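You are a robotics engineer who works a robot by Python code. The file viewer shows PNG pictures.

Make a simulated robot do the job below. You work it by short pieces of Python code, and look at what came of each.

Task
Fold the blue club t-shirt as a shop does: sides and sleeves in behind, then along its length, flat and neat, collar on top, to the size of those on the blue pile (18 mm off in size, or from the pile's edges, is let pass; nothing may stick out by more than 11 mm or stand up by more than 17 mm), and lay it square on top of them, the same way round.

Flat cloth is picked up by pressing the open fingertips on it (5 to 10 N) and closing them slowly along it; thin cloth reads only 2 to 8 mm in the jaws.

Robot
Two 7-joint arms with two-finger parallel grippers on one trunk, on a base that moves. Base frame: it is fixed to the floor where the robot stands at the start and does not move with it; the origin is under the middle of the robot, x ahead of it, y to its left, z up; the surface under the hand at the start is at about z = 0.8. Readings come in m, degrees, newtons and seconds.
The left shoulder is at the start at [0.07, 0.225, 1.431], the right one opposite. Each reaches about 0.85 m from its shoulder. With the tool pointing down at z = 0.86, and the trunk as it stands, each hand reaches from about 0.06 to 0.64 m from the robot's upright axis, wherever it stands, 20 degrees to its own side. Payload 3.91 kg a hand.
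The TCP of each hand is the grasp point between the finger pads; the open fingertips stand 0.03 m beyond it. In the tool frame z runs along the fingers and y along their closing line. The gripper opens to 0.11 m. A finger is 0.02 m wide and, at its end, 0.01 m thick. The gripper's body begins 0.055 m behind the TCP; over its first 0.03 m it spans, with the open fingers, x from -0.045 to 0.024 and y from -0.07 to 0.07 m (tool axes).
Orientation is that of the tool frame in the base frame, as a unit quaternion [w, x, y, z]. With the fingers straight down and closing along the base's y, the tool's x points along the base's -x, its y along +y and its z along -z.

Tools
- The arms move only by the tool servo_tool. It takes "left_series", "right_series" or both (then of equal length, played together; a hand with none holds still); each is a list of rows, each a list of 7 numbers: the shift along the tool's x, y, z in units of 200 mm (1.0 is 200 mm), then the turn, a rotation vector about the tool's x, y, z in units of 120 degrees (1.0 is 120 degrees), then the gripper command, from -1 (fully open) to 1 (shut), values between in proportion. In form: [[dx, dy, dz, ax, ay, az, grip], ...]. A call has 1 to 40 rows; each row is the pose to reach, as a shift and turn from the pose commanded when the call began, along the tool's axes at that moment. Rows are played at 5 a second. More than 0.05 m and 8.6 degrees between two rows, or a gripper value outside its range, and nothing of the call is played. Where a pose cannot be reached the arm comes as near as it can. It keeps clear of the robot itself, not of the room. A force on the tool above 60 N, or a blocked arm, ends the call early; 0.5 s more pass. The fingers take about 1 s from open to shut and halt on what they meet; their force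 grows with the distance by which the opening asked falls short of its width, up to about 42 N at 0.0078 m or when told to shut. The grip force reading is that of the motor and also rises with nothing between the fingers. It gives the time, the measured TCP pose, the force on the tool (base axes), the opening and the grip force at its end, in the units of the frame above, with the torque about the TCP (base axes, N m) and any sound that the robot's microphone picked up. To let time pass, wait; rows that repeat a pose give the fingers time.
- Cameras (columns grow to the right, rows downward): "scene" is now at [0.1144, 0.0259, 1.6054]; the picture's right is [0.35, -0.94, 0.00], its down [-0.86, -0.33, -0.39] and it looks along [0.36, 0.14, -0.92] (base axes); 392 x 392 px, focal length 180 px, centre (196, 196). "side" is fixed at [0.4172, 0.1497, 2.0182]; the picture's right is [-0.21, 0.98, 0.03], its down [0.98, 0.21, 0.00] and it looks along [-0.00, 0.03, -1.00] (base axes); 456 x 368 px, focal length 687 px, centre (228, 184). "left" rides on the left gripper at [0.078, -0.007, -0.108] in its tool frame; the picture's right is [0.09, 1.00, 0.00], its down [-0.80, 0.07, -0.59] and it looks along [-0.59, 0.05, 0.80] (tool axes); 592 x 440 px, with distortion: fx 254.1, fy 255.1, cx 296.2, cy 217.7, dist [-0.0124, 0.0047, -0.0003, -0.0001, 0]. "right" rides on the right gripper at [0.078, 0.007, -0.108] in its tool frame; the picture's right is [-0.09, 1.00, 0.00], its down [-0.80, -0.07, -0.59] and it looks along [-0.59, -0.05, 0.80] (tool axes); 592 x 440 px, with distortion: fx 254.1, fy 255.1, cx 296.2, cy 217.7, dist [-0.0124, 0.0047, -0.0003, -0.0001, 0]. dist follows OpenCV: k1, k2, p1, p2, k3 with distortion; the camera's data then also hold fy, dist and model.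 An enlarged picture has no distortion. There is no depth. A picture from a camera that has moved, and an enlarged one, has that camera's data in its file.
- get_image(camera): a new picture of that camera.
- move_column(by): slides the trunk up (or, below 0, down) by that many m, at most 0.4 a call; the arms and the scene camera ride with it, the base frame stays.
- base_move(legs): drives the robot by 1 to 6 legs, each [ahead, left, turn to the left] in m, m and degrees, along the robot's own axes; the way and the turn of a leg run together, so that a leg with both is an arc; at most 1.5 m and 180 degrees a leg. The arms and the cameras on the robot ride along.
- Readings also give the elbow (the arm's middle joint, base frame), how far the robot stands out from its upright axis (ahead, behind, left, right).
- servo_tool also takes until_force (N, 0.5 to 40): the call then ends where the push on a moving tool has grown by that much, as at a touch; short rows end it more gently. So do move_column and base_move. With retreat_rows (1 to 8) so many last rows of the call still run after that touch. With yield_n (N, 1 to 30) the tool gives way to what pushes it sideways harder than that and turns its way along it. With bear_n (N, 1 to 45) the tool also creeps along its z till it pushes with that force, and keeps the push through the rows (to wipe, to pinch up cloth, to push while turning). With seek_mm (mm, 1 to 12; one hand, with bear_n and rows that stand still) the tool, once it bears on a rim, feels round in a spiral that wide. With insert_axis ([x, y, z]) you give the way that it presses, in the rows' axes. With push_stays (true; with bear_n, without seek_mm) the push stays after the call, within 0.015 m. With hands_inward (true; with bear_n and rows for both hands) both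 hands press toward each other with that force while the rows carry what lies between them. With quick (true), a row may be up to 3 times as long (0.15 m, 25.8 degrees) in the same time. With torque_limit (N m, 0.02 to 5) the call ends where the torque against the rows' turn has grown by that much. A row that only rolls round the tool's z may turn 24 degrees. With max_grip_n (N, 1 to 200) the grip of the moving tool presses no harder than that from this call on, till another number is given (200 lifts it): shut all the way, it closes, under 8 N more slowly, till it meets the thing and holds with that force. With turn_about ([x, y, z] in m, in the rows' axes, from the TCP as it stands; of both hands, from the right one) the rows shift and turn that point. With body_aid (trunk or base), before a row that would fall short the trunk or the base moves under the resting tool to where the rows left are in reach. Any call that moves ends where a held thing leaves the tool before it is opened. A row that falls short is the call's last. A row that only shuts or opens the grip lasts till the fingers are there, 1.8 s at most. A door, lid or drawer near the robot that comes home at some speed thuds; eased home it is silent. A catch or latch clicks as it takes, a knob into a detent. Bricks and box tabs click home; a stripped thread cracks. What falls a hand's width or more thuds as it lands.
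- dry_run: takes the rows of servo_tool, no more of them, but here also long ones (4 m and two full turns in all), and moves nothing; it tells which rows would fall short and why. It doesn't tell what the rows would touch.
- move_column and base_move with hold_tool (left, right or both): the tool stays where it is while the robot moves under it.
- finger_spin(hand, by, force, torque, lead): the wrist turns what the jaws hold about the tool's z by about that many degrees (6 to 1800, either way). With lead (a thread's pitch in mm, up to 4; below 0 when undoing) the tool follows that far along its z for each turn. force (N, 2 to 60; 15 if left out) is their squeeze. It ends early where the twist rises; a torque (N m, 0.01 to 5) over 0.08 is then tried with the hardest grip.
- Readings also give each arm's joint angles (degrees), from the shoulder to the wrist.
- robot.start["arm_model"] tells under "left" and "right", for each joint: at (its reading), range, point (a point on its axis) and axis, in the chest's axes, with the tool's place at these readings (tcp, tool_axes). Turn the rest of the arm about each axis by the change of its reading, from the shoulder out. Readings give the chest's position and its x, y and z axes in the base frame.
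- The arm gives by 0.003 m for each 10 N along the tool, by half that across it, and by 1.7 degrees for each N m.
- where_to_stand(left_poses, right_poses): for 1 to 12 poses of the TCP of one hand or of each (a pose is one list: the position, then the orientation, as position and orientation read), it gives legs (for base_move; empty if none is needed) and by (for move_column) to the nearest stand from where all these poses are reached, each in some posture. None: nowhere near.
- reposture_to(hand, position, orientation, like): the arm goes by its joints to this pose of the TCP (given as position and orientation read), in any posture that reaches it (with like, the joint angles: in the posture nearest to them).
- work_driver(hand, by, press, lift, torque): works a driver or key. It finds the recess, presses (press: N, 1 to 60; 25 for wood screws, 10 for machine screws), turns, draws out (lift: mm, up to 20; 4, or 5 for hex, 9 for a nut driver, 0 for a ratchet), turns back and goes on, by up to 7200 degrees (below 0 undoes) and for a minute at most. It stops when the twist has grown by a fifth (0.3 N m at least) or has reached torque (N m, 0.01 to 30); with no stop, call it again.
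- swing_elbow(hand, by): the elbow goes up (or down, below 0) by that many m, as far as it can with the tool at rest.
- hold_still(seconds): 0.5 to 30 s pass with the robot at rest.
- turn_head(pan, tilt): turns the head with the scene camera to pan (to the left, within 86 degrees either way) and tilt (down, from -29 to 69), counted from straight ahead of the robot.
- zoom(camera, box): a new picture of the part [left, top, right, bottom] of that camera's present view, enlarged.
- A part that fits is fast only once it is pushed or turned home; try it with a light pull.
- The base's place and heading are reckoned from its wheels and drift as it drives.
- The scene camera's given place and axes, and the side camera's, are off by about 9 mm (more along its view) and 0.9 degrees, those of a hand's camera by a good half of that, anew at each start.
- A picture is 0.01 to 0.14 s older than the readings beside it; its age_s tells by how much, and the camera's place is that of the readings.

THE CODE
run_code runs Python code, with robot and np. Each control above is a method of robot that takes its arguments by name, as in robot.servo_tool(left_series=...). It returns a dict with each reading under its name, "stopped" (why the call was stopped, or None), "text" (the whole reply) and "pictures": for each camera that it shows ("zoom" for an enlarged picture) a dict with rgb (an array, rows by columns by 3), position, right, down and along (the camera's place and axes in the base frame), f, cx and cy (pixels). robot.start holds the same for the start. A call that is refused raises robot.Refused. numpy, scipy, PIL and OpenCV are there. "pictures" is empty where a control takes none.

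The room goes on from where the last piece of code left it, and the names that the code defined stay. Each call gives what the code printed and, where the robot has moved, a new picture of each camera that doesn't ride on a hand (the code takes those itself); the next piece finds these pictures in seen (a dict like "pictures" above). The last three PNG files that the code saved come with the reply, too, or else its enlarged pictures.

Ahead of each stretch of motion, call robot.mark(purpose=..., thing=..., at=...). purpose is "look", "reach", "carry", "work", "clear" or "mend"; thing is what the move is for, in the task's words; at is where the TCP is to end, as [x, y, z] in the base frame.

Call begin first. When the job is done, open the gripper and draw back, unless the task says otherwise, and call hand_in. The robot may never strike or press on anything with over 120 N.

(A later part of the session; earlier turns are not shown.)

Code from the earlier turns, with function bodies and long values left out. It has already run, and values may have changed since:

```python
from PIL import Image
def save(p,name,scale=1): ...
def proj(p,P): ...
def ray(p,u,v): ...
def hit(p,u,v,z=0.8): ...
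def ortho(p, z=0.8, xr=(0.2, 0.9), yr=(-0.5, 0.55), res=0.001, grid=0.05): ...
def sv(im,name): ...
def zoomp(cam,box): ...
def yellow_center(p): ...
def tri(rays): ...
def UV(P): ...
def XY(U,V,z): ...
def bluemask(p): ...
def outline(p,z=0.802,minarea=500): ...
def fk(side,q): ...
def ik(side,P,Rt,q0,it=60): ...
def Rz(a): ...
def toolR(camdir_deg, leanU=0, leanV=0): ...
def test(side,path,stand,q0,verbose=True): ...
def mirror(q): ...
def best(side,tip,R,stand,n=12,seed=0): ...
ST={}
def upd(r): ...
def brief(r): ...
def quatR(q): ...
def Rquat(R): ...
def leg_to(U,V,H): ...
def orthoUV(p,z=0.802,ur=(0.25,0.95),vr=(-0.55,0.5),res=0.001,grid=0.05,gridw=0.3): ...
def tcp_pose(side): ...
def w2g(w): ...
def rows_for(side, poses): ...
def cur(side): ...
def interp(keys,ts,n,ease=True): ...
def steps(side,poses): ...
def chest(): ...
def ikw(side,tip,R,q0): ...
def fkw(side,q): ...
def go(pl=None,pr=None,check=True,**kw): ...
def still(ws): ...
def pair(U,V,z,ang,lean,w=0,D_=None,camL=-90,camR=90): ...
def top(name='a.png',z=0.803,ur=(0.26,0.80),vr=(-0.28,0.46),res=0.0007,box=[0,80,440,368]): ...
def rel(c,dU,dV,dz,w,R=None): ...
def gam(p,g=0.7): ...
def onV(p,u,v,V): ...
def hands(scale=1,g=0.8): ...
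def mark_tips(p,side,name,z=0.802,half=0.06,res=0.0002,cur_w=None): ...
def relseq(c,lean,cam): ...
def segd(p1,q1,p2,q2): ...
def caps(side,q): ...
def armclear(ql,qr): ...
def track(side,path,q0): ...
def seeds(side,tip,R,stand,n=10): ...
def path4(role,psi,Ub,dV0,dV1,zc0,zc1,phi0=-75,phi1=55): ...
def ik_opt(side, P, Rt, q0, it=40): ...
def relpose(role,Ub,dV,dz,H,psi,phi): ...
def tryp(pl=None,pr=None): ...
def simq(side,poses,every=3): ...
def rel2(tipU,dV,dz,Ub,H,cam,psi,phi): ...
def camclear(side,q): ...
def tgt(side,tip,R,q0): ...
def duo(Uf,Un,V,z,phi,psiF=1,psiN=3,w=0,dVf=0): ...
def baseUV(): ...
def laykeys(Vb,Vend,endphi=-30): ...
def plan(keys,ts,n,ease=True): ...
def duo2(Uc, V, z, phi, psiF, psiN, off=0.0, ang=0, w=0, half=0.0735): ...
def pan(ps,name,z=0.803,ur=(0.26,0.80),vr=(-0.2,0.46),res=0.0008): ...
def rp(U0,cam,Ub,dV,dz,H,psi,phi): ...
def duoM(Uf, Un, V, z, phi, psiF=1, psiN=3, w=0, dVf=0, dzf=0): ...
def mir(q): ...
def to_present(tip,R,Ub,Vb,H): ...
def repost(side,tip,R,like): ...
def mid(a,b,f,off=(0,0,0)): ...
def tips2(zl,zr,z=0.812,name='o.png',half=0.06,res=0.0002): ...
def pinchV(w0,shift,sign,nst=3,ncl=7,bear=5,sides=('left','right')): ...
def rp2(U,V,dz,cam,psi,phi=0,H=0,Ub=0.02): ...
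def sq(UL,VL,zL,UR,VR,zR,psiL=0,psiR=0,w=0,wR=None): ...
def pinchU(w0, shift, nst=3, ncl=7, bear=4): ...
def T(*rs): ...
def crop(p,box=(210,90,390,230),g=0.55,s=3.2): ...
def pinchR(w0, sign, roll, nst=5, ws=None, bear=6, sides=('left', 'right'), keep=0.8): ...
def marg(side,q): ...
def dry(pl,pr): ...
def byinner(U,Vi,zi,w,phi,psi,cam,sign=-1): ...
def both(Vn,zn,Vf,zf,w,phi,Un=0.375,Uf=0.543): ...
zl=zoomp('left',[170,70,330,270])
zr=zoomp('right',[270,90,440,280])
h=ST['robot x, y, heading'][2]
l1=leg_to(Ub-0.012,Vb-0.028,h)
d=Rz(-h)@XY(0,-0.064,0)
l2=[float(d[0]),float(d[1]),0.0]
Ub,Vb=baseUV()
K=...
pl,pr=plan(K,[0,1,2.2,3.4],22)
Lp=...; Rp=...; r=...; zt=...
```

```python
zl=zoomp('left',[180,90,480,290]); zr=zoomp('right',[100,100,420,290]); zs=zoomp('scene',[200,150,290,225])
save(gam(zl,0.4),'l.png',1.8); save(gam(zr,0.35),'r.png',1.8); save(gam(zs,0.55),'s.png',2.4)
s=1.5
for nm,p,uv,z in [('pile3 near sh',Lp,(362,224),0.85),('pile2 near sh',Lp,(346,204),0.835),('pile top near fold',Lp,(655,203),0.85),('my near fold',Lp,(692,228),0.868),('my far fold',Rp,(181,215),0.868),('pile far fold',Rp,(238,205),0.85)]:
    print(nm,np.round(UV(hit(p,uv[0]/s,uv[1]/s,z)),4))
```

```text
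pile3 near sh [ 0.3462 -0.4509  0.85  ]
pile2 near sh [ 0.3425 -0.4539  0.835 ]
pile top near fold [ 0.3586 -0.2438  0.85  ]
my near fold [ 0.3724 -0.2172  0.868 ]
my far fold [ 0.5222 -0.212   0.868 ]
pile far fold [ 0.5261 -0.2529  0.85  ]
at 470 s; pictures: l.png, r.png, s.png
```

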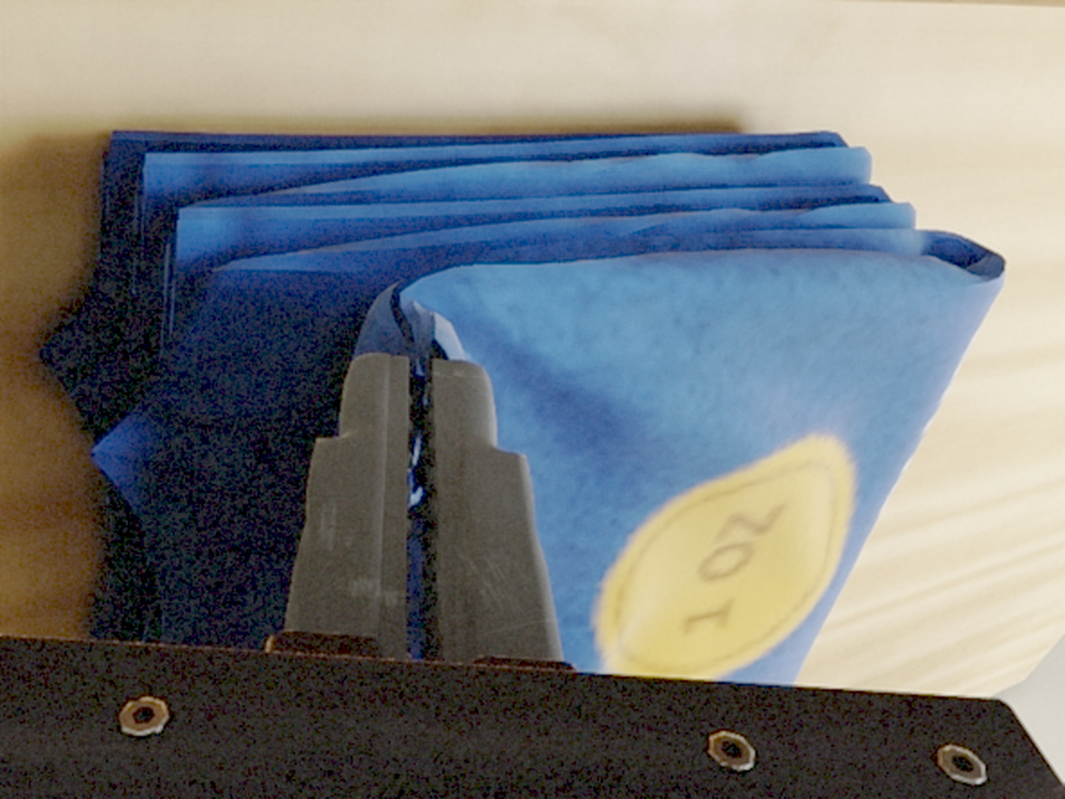

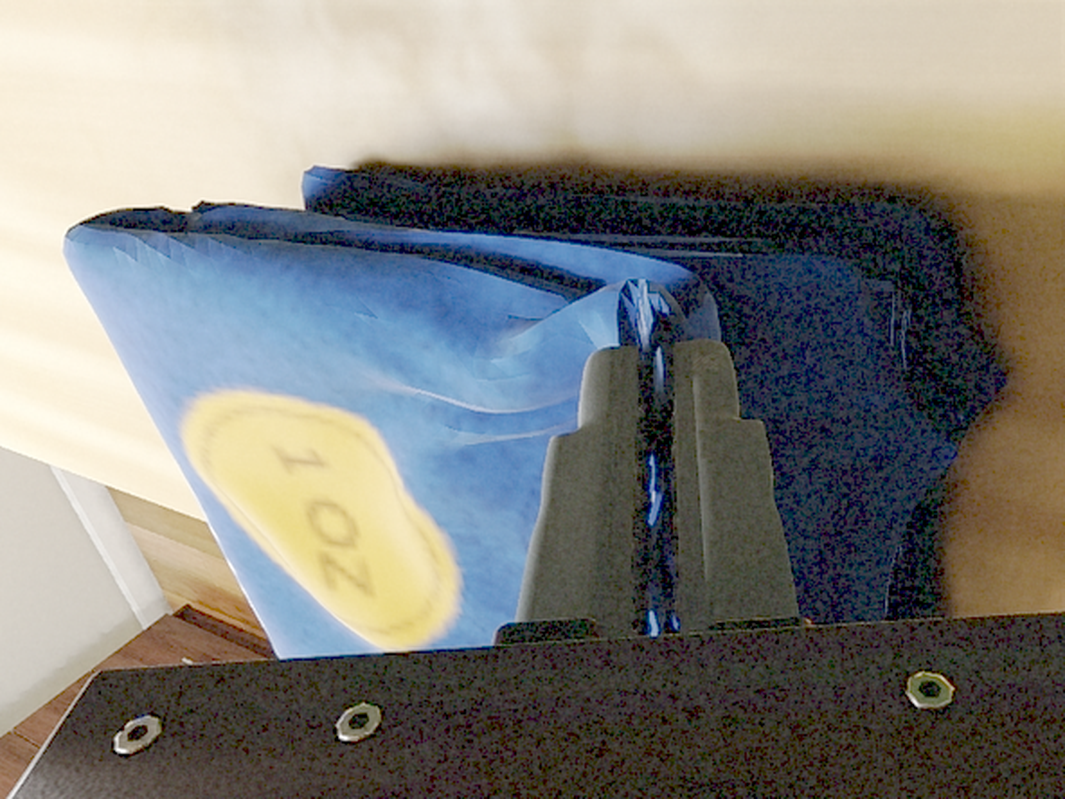

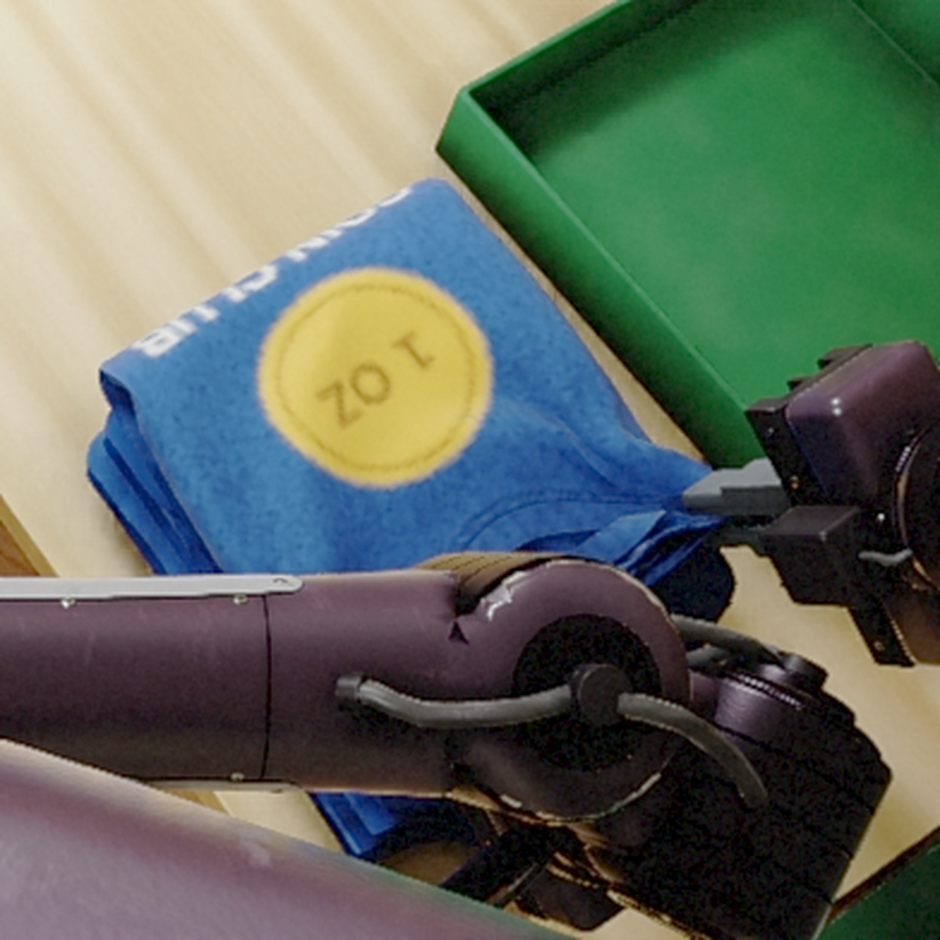

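```python
for nm,p,uv,zz in [('top near collar tip',zl,(92,453),(0.845,0.855)),('top near sh',zl,(205,272),(0.845,0.855)),('top hem near',zl,(180,208),(0.83,0.84)),('bot hem near',zl,(112,132),(0.803,0.81)),('bot collar tip',zl,(40,355),(0.815,0.825)),
                   ('top far collar tip',zr,(958,452),(0.845,0.855)),('top far sh',zr,(858,262),(0.845,0.855)),('bot far collar tip',zr,(1003,380),(0.815,0.825))]:
    print(nm,[np.round(UV(hit(p,uv[0]/1.8,uv[1]/1.8,z)),4).tolist() for z in zz])
print(UV(np.array(zl['position'])),UV(np.array(zr['position'])))
```

```text
top near collar tip [[0.3904, -0.4801, 0.845], [0.3828, -0.4811, 0.855]]
top near sh [[0.3515, -0.4525, 0.845], [0.3463, -0.4551, 0.855]]
top hem near [[0.3443, -0.4528, 0.83], [0.3399, -0.4552, 0.84]]
bot hem near [[0.3374, -0.4599, 0.803], [0.3349, -0.4611, 0.81]]
bot collar tip [[0.3823, -0.4847, 0.815], [0.3763, -0.4852, 0.825]]
top far collar tip [[0.4827, -0.4856, 0.845], [0.4891, -0.4867, 0.855]]
top far sh [[0.5256, -0.4601, 0.845], [0.5295, -0.4627, 0.855]]
bot far collar tip [[0.4867, -0.4903, 0.815], [0.492, -0.491, 0.825]]
[ 0.2654 -0.4957  1.0105] [ 0.5933 -0.5052  1.0171]
at 470 s; pictures: none, as the robot has not moved
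```

```python
def byup(U,V,z,w,phi,psi,cam): return byinner(U,V,z,w,phi,psi,cam,sign=+1)
def bu(V,z,w,phi,dVf=-0.0045,dzf=0.001,Un=0.351,Uf=0.520): return (byup(Un,V,z,w,phi,3,180),byup(Uf,V+dVf,z+dzf,w,phi,2,0))
for phi in (42,36,30):
    K=[duoM(0.520,0.351,-0.440,0.882,(27+phi)/2,2,3,dVf=-0.005),duoM(0.520,0.351,-0.4455,0.873,phi,2,3,dVf=-0.0045,dzf=0.001)]
    pl,pr=plan(K,[0,1,2],8)
    S=[bu(-0.444,0.8745,0.012,phi),bu(-0.444,0.875,0.016,phi),bu(-0.444,0.875,0.016,phi),bu(-0.448,0.874,0.016,phi),bu(-0.455,0.872,0.016,phi),bu(-0.463,0.870,0.016,phi),bu(-0.472,0.869,0.016,phi-2),bu(-0.482,0.873,0.016,phi-5),bu(-0.488,0.888,0.016,phi-9),bu(-0.488,0.91,0.016,phi-13)]
    print(phi,dry(pl+[s_[0] for s_ in S],pr+[s_[1] for s_ in S]))
```

```text
42 left hand would fall short: row 5, 6, 7, 8, 9, 10, 11, 12, 13, 14, 15, 16, 17, 18 (row 5: the arm would meet the robot's body; short by 0.005 m and 2.0 degrees; the last pose is in reach with the trunk moved by -0.1 m; with body_aid the robot looks for a place from which the rows are in reach)
36 left hand would fall short: row 6, 7, 8, 9, 10, 11, 12, 13, 14, 15, 16, 17, 18 (row 6: the arm would meet the robot's body; short by 0.003 m and 1.0 degrees; the last pose is in reach with the trunk moved by -0.05 m; with body_aid the robot looks for a place from which the rows are in reach)
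30 left hand would fall short: row 12, 13, 14, 15, 16, 17 (row 12: the arm would meet the robot's body; short by 0.006 m and 0.0 degrees; another posture of the arm reaches the last pose; with body_aid the robot looks for a place from which the rows are in reach)
at 470 s; pictures: scene, side
```

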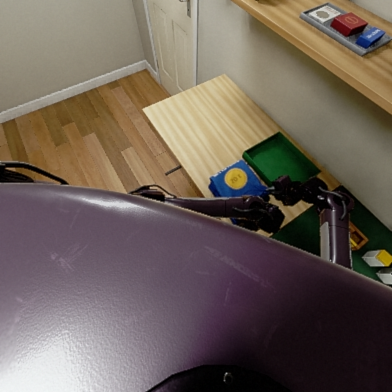

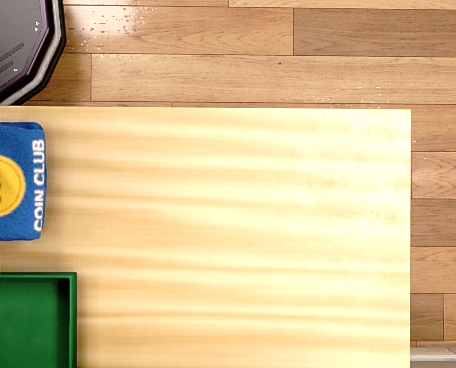

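```python
r=upd(robot.base_move(legs=[leg_to(Ub,Vb-0.075,ST['robot x, y, heading'][2])],hold_tool='both')); brief(r); Ub,Vb=baseUV(); print(Ub,Vb)
zl2=zoomp('left',[180,90,480,290]); zr2=zoomp('right',[100,100,420,290])
Image.fromarray(np.vstack([np.hstack([gam(a,0.4)['rgb'] for a in (zl,zl2)]),np.hstack([gam(a,0.35)['rgb'] for a in (zr,zr2)])]).astype(np.uint8)).save('a.png')
for phi in (42,36):
    K=[duoM(0.520,0.351,-0.440,0.882,(27+phi)/2,2,3,dVf=-0.005),duoM(0.520,0.351,-0.4455,0.873,phi,2,3,dVf=-0.0045,dzf=0.001)]
    pl,pr=plan(K,[0,1,2],8)
    S=[bu(-0.444,0.8745,0.012,phi),bu(-0.444,0.875,0.016,phi),bu(-0.444,0.875,0.016,phi),bu(-0.448,0.874,0.016,phi),bu(-0.455,0.872,0.016,phi),bu(-0.463,0.870,0.016,phi),bu(-0.472,0.869,0.016,phi-2),bu(-0.482,0.873,0.016,phi-5),bu(-0.488,0.888,0.016,phi-9),bu(-0.488,0.91,0.016,phi-13)]
    print(phi,dry(pl+[s_[0] for s_ in S],pr+[s_[1] for s_ in S]))
```

```text
t 472.5 stopped None
l tipUV [ 0.3529 -0.4283  0.8939] F [-1.5, -4.8, 1.0] w 0.0027 gf 41.9 q [25.8, 6.4, -65.2, 74.9, -30.4, -89.5, 56.0]
r tipUV [ 0.522  -0.434   0.8938] F [0.1, -0.9, -0.4] w 0.0048 gf 41.9 q [19.3, 6.1, -10.3, 63.7, -45.5, -50.7, -93.4]
base [0.1382, -0.6631, 45.7] chest [0.1409, -0.6623, 1.4429]
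-0.0032773359985815596 -0.677340467614886
42 every row is in reach
36 every row is in reach
at 473 s; pictures: scene, side, a.png
```

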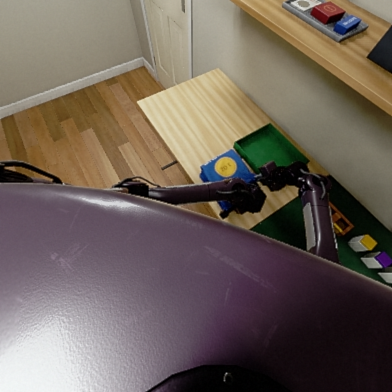

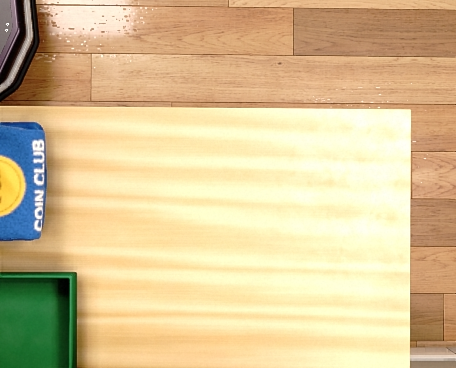

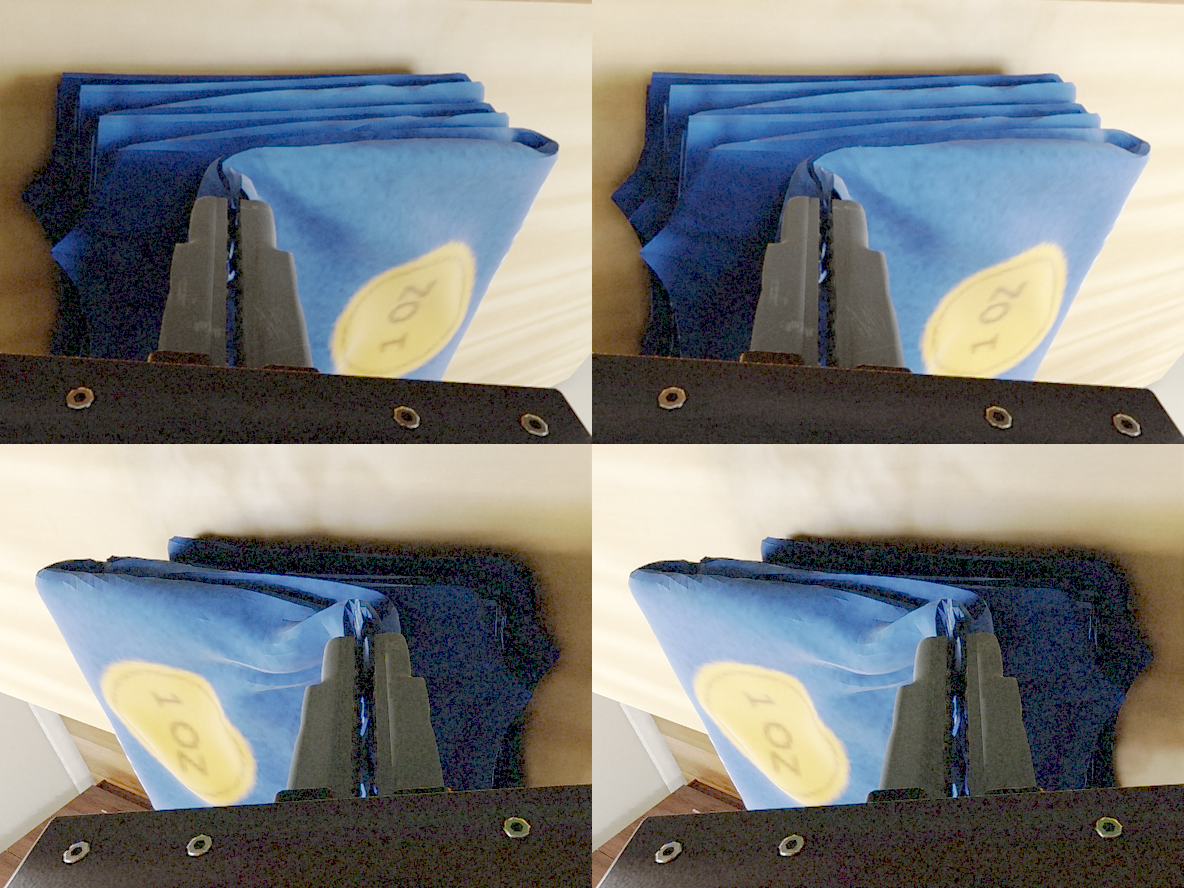

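```python
phi=42
K=[duoM(0.5215,0.3525,-0.439,0.882,(27+phi)/2,2,3,dVf=-0.005),duoM(0.5215,0.3525,-0.4445,0.8735,phi,2,3,dVf=-0.0045,dzf=0.001)]
pl,pr=plan(K,[0,1,2],9)
r=go(pl,pr)
zl=zoomp('left',[170,90,490,290]); zr=zoomp('right',[100,100,420,290])
Image.fromarray(np.hstack([gam(zl,0.4)['rgb'],gam(zr,0.35)['rgb']]).astype(np.uint8)).save('a.png')
zs=zoomp('scene',[190,140,280,215]); save(gam(zs,0.55),'s.png',2.4)
zt=zoomp('side',[0,100,150,260]); sv(orthoUV(gam(zt,0.7),z=0.872,ur=(0.30,0.58),vr=(-0.30,-0.16),res=0.0004,grid=0.02),'t.png')
```

```text
t 475.0 stopped None
l tipUV [ 0.3529 -0.4454  0.8741] F [-2.6, -1.9, 2.3] w 0.0027 gf 42.0 q [32.2, -3.9, -83.3, 57.9, -22.6, -94.1, 62.2]
r tipUV [ 0.5217 -0.4499  0.8761] F [-0.3, 0.4, 3.0] w 0.0048 gf 41.9 q [13.4, 8.7, -4.6, 61.3, -47.1, -30.0, -99.9]
base [0.1382, -0.6631, 45.7] chest [0.1409, -0.664, 1.4429]
at 476 s; pictures: scene, side, a.png, s.png, t.png
```

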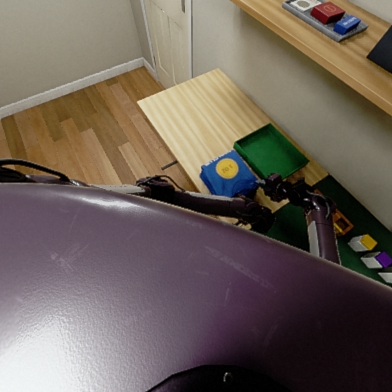

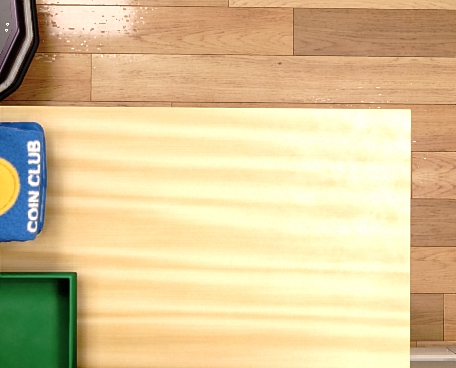

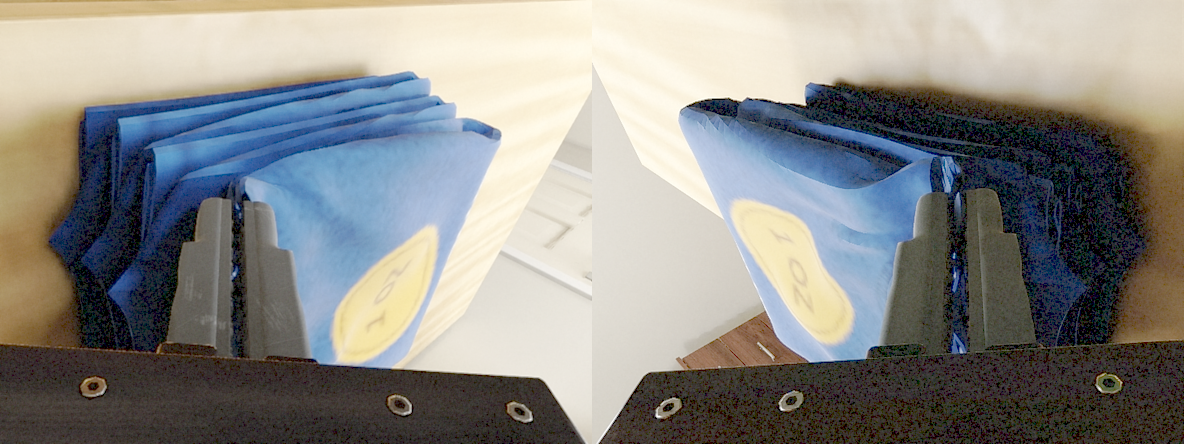

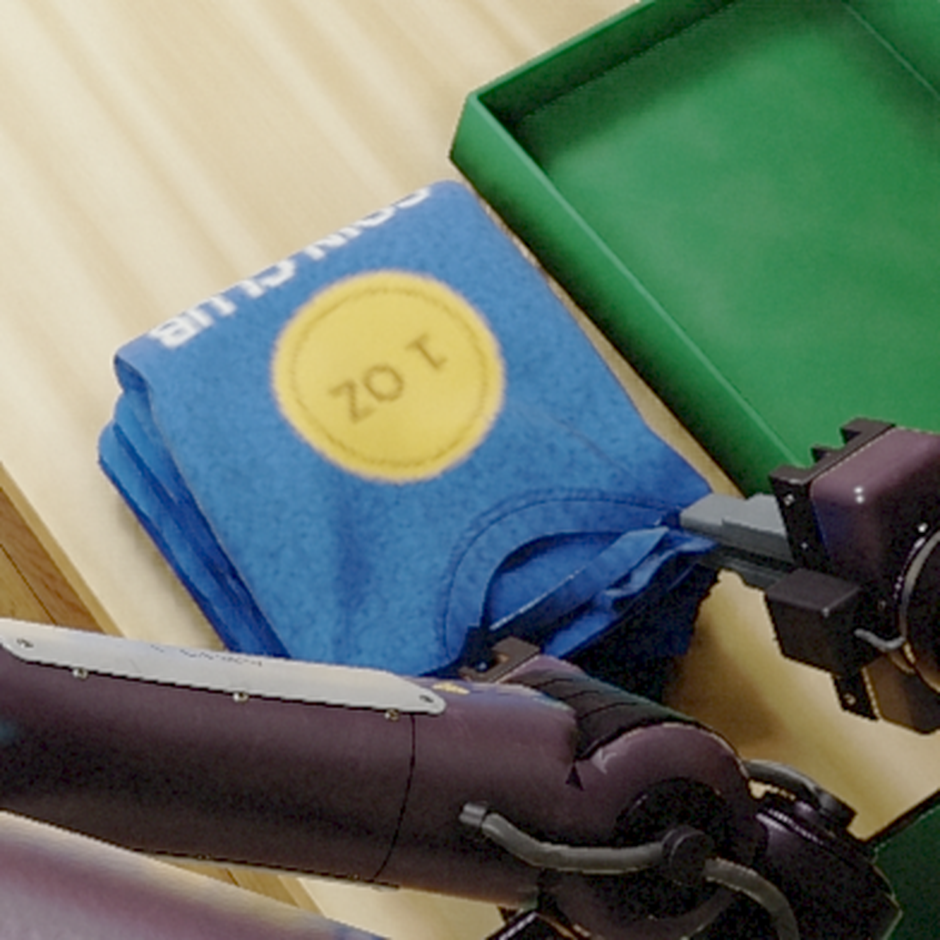

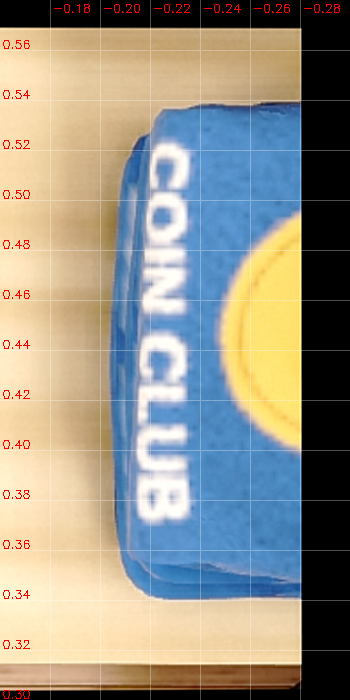

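```python
def bu(V,z,w,phi,dVf=-0.0045,dzf=0.002,Un=0.3529,Uf=0.5217): return (byup(Un,V,z,w,phi,3,180),byup(Uf,V+dVf,z+dzf,w,phi,2,0))
S=[bu(-0.4435,0.876,0.004,42),bu(-0.4395,0.8795,0.010,42),bu(-0.437,0.882,0.014,42),bu(-0.440,0.882,0.014,42),bu(-0.447,0.881,0.014,42),bu(-0.456,0.878,0.014,41),bu(-0.465,0.874,0.014,40),bu(-0.475,0.872,0.014,38),bu(-0.485,0.875,0.014,35),bu(-0.494,0.886,0.014,31),bu(-0.499,0.905,0.014,26),bu(-0.500,0.925,0.014,22),bu(-0.500,0.937,0.014,20)]
pl=[(a[0][0],a[0][1],0.014) for a in S]; pr=[(a[1][0],a[1][1],0.014) for a in S]
robot.mark(purpose='clear',thing='folded blue club t-shirt',at=[float(v) for v in pl[-1][0]-0.03*pl[-1][1][:,2]])
if tryp(pl,pr):
    r=go(pl,pr)
    zl=zoomp('left',[260,60,560,290]); zr=zoomp('right',[30,70,330,300])
    save(gam(zl,0.5),'l.png',1.7); save(gam(zr,0.45),'r.png',1.7)
    zs=zoomp('scene',[190,140,280,215]); save(gam(zs,0.55),'s.png',2.4)
```

```text
L steps [0.021 5.   ]
R steps [0.021 5.   ]
every row is in reach
t 478.8 stopped None
l tipUV [ 0.3524 -0.5057  0.9341] F [0.2, -2.9, -1.4] w 0.0136 gf 0.1 q [19.2, -0.6, -59.0, 80.7, -29.5, -97.4, 52.0]
r tipUV [ 0.522  -0.5104  0.9351] F [1.1, -0.1, -0.7] w 0.0136 gf 0.1 q [15.3, 10.0, -2.9, 77.4, -67.0, -62.4, -77.0]
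base [0.1382, -0.6631, 45.6] chest [0.1413, -0.6636, 1.443]
at 479 s; pictures: scene, side, l.png, r.png, s.png
```

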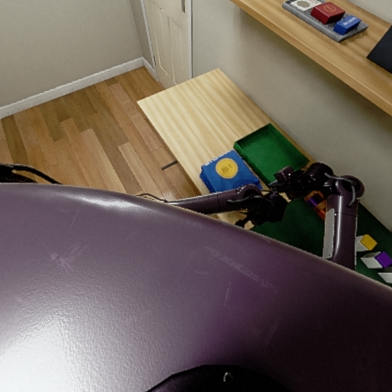

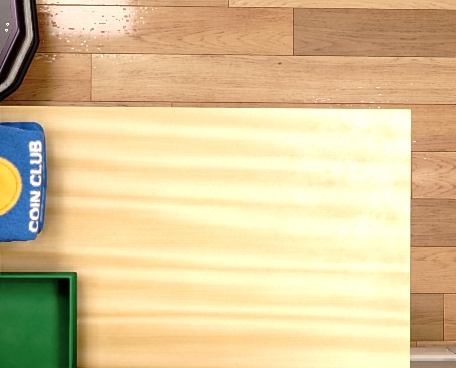

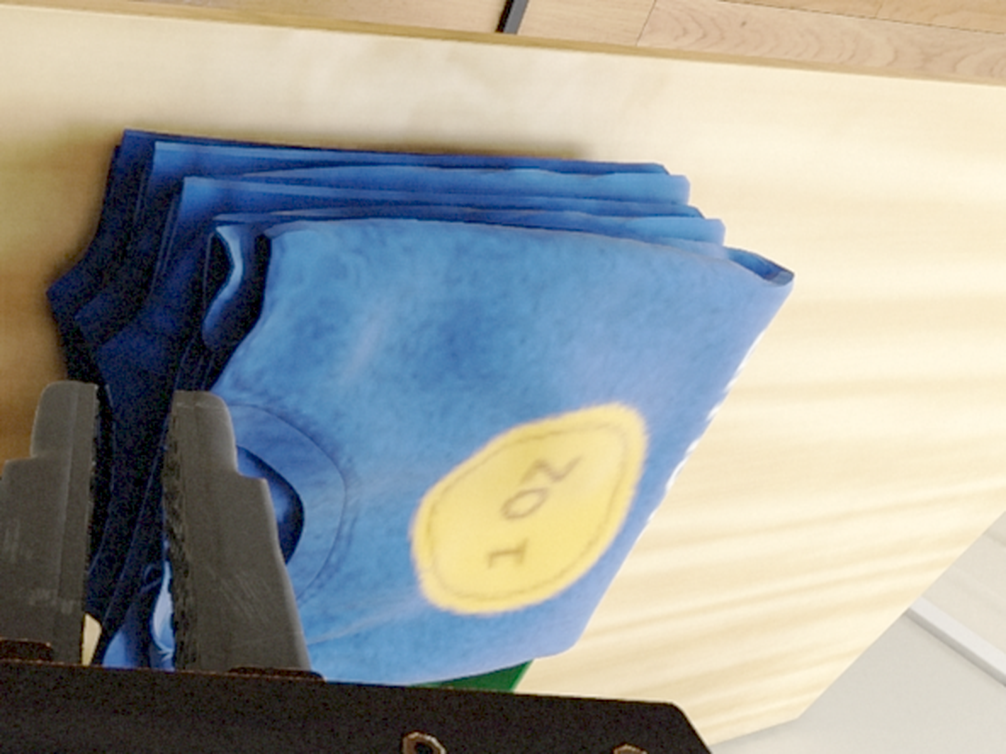

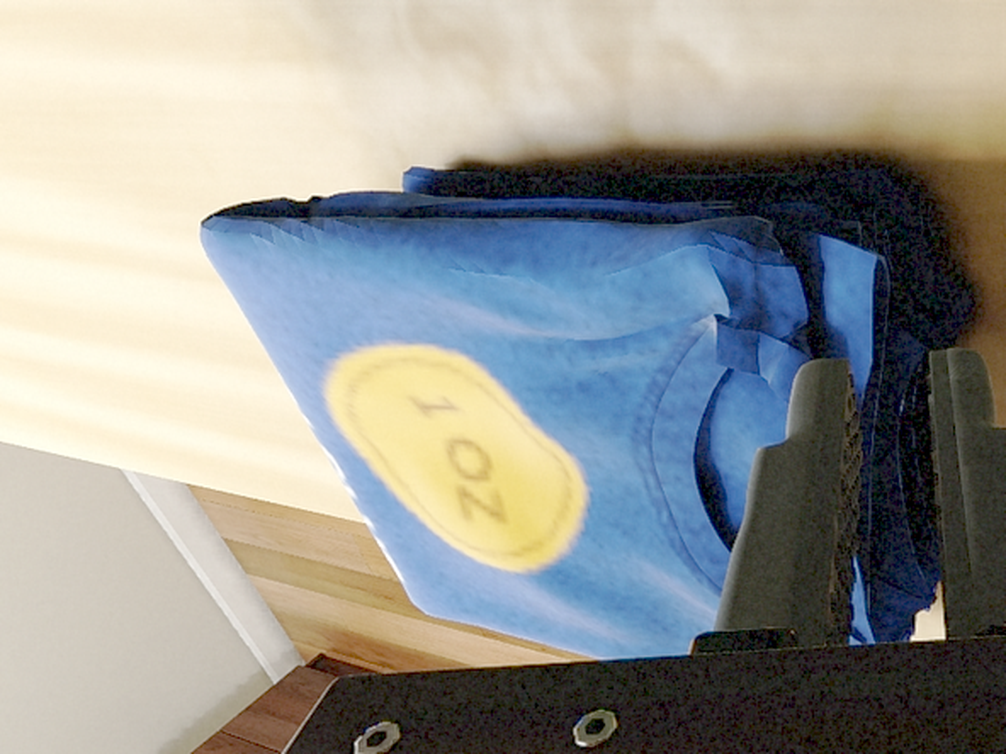

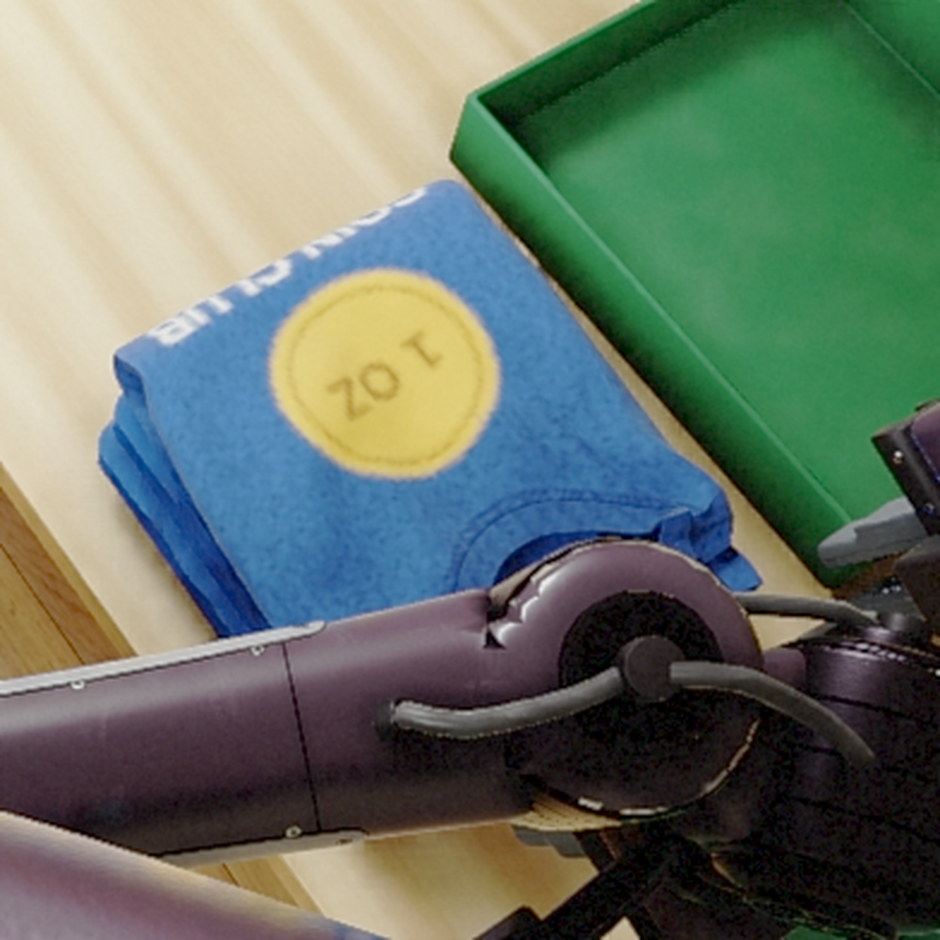

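```python
zr=zoomp('right',[205,110,315,200]); zs=zoomp('scene',[243,180,273,205]); zl=zoomp('left',[260,100,380,270])
save(gam(zl,0.45),'l.png',1.8); save(gam(zr,0.45),'r.png',1.8); save(gam(zs,0.5),'s.png',2.2)
print([np.round(UV(np.array(p['position'])),3) for p in (zl,zr,zs)])
```

```text
[array([ 0.268, -0.558,  1.058]), array([ 0.595, -0.564,  1.066]), array([ 0.079, -0.599,  1.618])]
at 479 s; pictures: l.png, r.png, s.png
```

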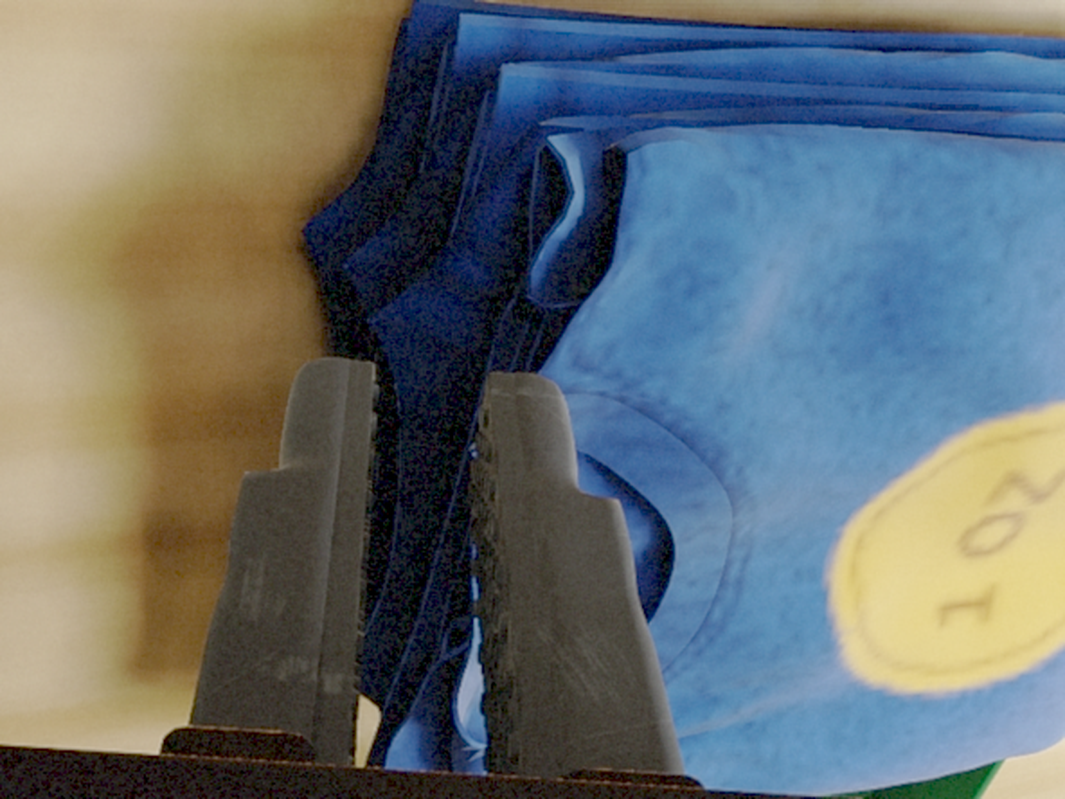

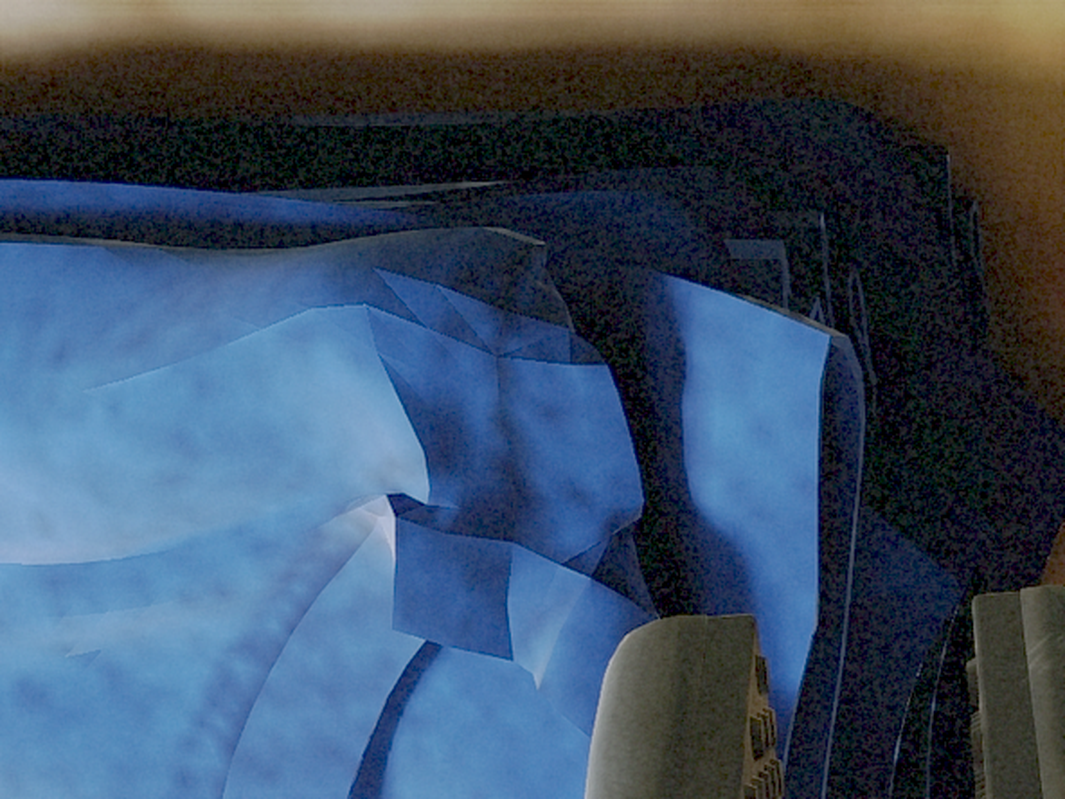

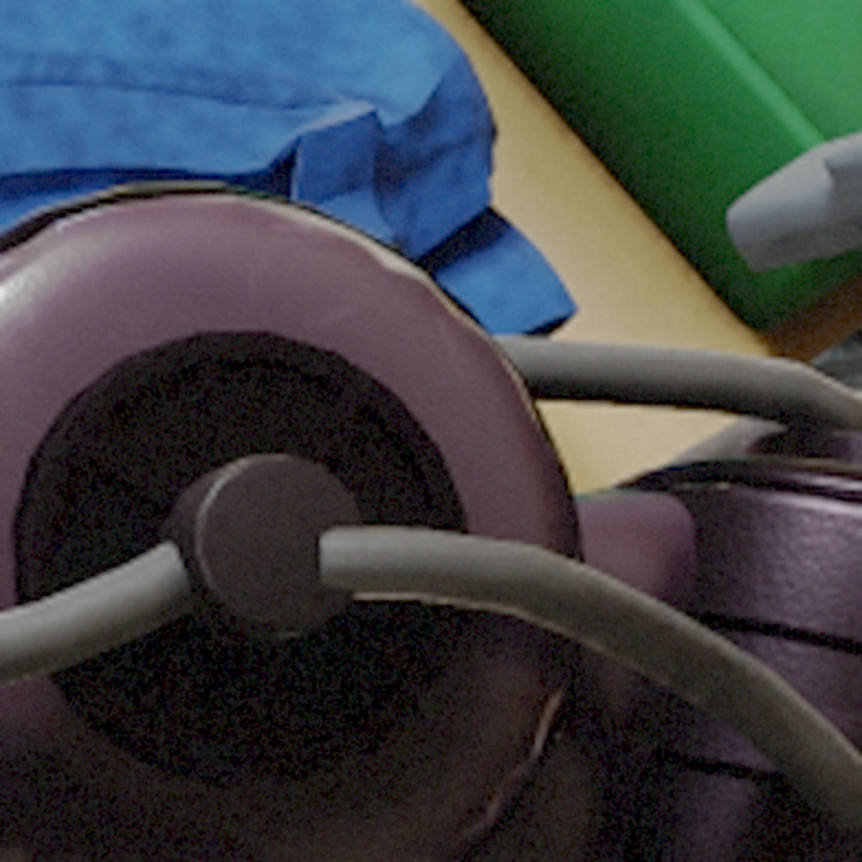

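```python
R_=lambda u,v: ray(zr,u/1.8,v/1.8); S_=lambda u,v: ray(zs,u/2.2,v/2.2); L_=lambda u,v: ray(zl,u/1.8,v/1.8)
for nm,a,b in [('hem far corner',(832,335),(578,310)),('collar ridge a',(392,500),(375,107)),('collar ridge b',(393,628),(300,135)),('collar valley',(512,545),(378,195)),('shoulder edge',(607,366),(492,205)),('shoulder ridge',(366,305),(450,75))]:
    print(nm,end=' '); T(R_(*a),S_(*b))
Lp,Rp=hands(1.6,0.5)
zl3=zoomp('left',[260,60,560,290]); zr3=zoomp('right',[30,70,330,300]); zs3=zoomp('scene',[190,140,280,215])
def coin(p):
    im=p['rgb'].astype(float); m=(im[...,0]>im[...,2]*1.35)&(im[...,1]>im[...,2]*1.25)&(im[...,0]>60)
    return m
print('coin O',end=' '); T(ray(zl3,522/1.7,505/1.7),ray(zr3,473/1.7,460/1.7)); T(ray(zs3,383/2.4,382/2.4),ray(zr3,473/1.7,460/1.7)); T(ray(zs3,383/2.4,382/2.4),ray(zl3,522/1.7,505/1.7))
print('near fold corner',end=' '); T(ray(zl3,793/1.7,276/1.7),ray(zr3,420/1.7,610/1.7)); T(ray(zl3,793/1.7,276/1.7),ray(zs3,115/2.4,356/2.4))
print('far fold corner',end=' '); T(ray(zl3,575/1.7,648/1.7),ray(zr3,202/1.7,228/1.7)); T(ray(zs3,452/2.4,180/2.4),ray(zr3,202/1.7,228/1.7))
print('hem far corner L/R',end=' '); T(L_(385,752),R_(832,335))
```

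```text
hem far corner [ 0.5262 -0.4912  0.8832] [0.0011 0.0011]
collar ridge a [ 0.5149 -0.4507  0.8986] [0.0002 0.0002]
collar ridge b [ 0.5018 -0.4478  0.899 ] [0.0004 0.0004]
collar valley [ 0.5085 -0.4604  0.8933] [0.0008 0.0008]
shoulder edge [ 0.5246 -0.4711  0.8887] [0.0009 0.0009]
shoulder ridge [ 0.5316 -0.4514  0.8948] [0.0011 0.0011]
coin O [ 0.4464 -0.3267  0.8862] [0.001 0.001]
[ 0.4496 -0.3251  0.8889] [0.0049 0.0049]
[ 0.456  -0.3166  0.8799] [0.0019 0.0019]
near fold corner [ 0.3607 -0.2594  0.8898] [0.0006 0.0006]
[ 0.3687 -0.2331  0.8758] [0. 0.]
far fold corner [ 0.5317 -0.2651  0.8965] [0.002 0.002]
[ 0.5361 -0.2646  0.8998] [0.0066 0.0066]
hem far corner L/R [ 0.5162 -0.4768  0.8572] [0.0024 0.0024]
at 479 s; pictures: l.png, r.png
```

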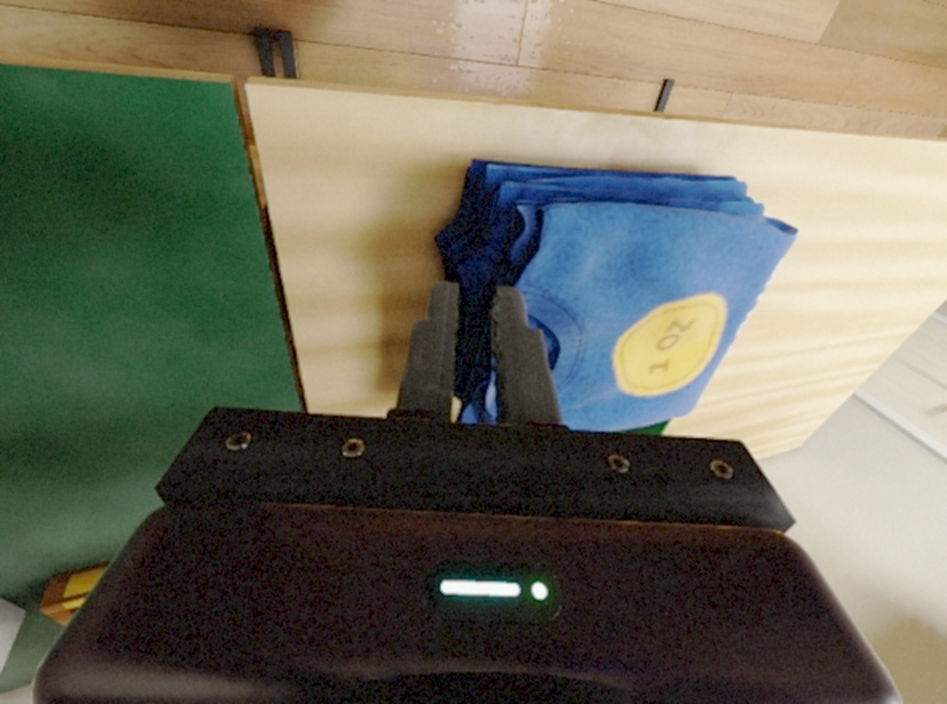

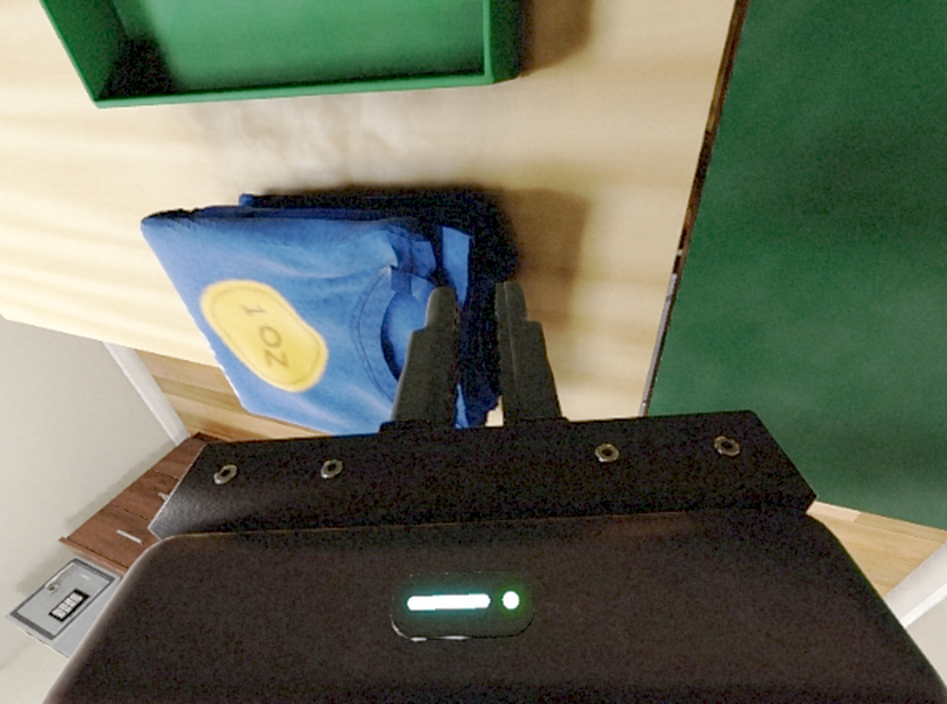

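```python
K=[duoM(0.5217,0.3525,-0.462,0.932,2,1,3,w=0.0)]
pl,pr=plan(K,[0,1],9)
robot.mark(purpose='reach',thing='shoulders of the folded blue club t-shirt, to smooth them flat',at=[float(v) for v in XY(0.5217,-0.462,0.962)])
if tryp(pl,pr):
    r=go(pl,pr)
    Lp,Rp=hands(1.6,0.5)
    zl=zoomp('left',[170,70,430,280]); zr=zoomp('right',[170,70,430,280]); zs=zoomp('scene',[190,140,280,215])
    ims=[np.asarray(orthoUV(gam(p,0.45),z=0.872,ur=(0.31,0.57),vr=(-0.52,-0.36),res=0.0003,grid=0.02)) for p in (zl,zr)]
    Image.fromarray(np.hstack(ims).astype(np.uint8)).save('o.png')
```

```text
L steps [0.007 2.227]
R steps [0.007 2.186]
every row is in reach
t 481.1 stopped None
l tipUV [ 0.3528 -0.4622  0.9319] F [-1.3, -3.5, 0.4] w 0.0 gf 32.0 q [7.7, -3.0, -30.5, 86.0, -38.2, -90.9, 35.2]
r tipUV [ 0.5213 -0.4621  0.9321] F [-0.2, -1.0, -0.2] w 0.0 gf 29.4 q [31.8, 1.8, -12.9, 56.5, -61.9, -79.7, -74.3]
base [0.1382, -0.6631, 45.6] chest [0.1411, -0.6628, 1.4431]
at 481 s; pictures: scene, side, l.png, r.png, o.png
```

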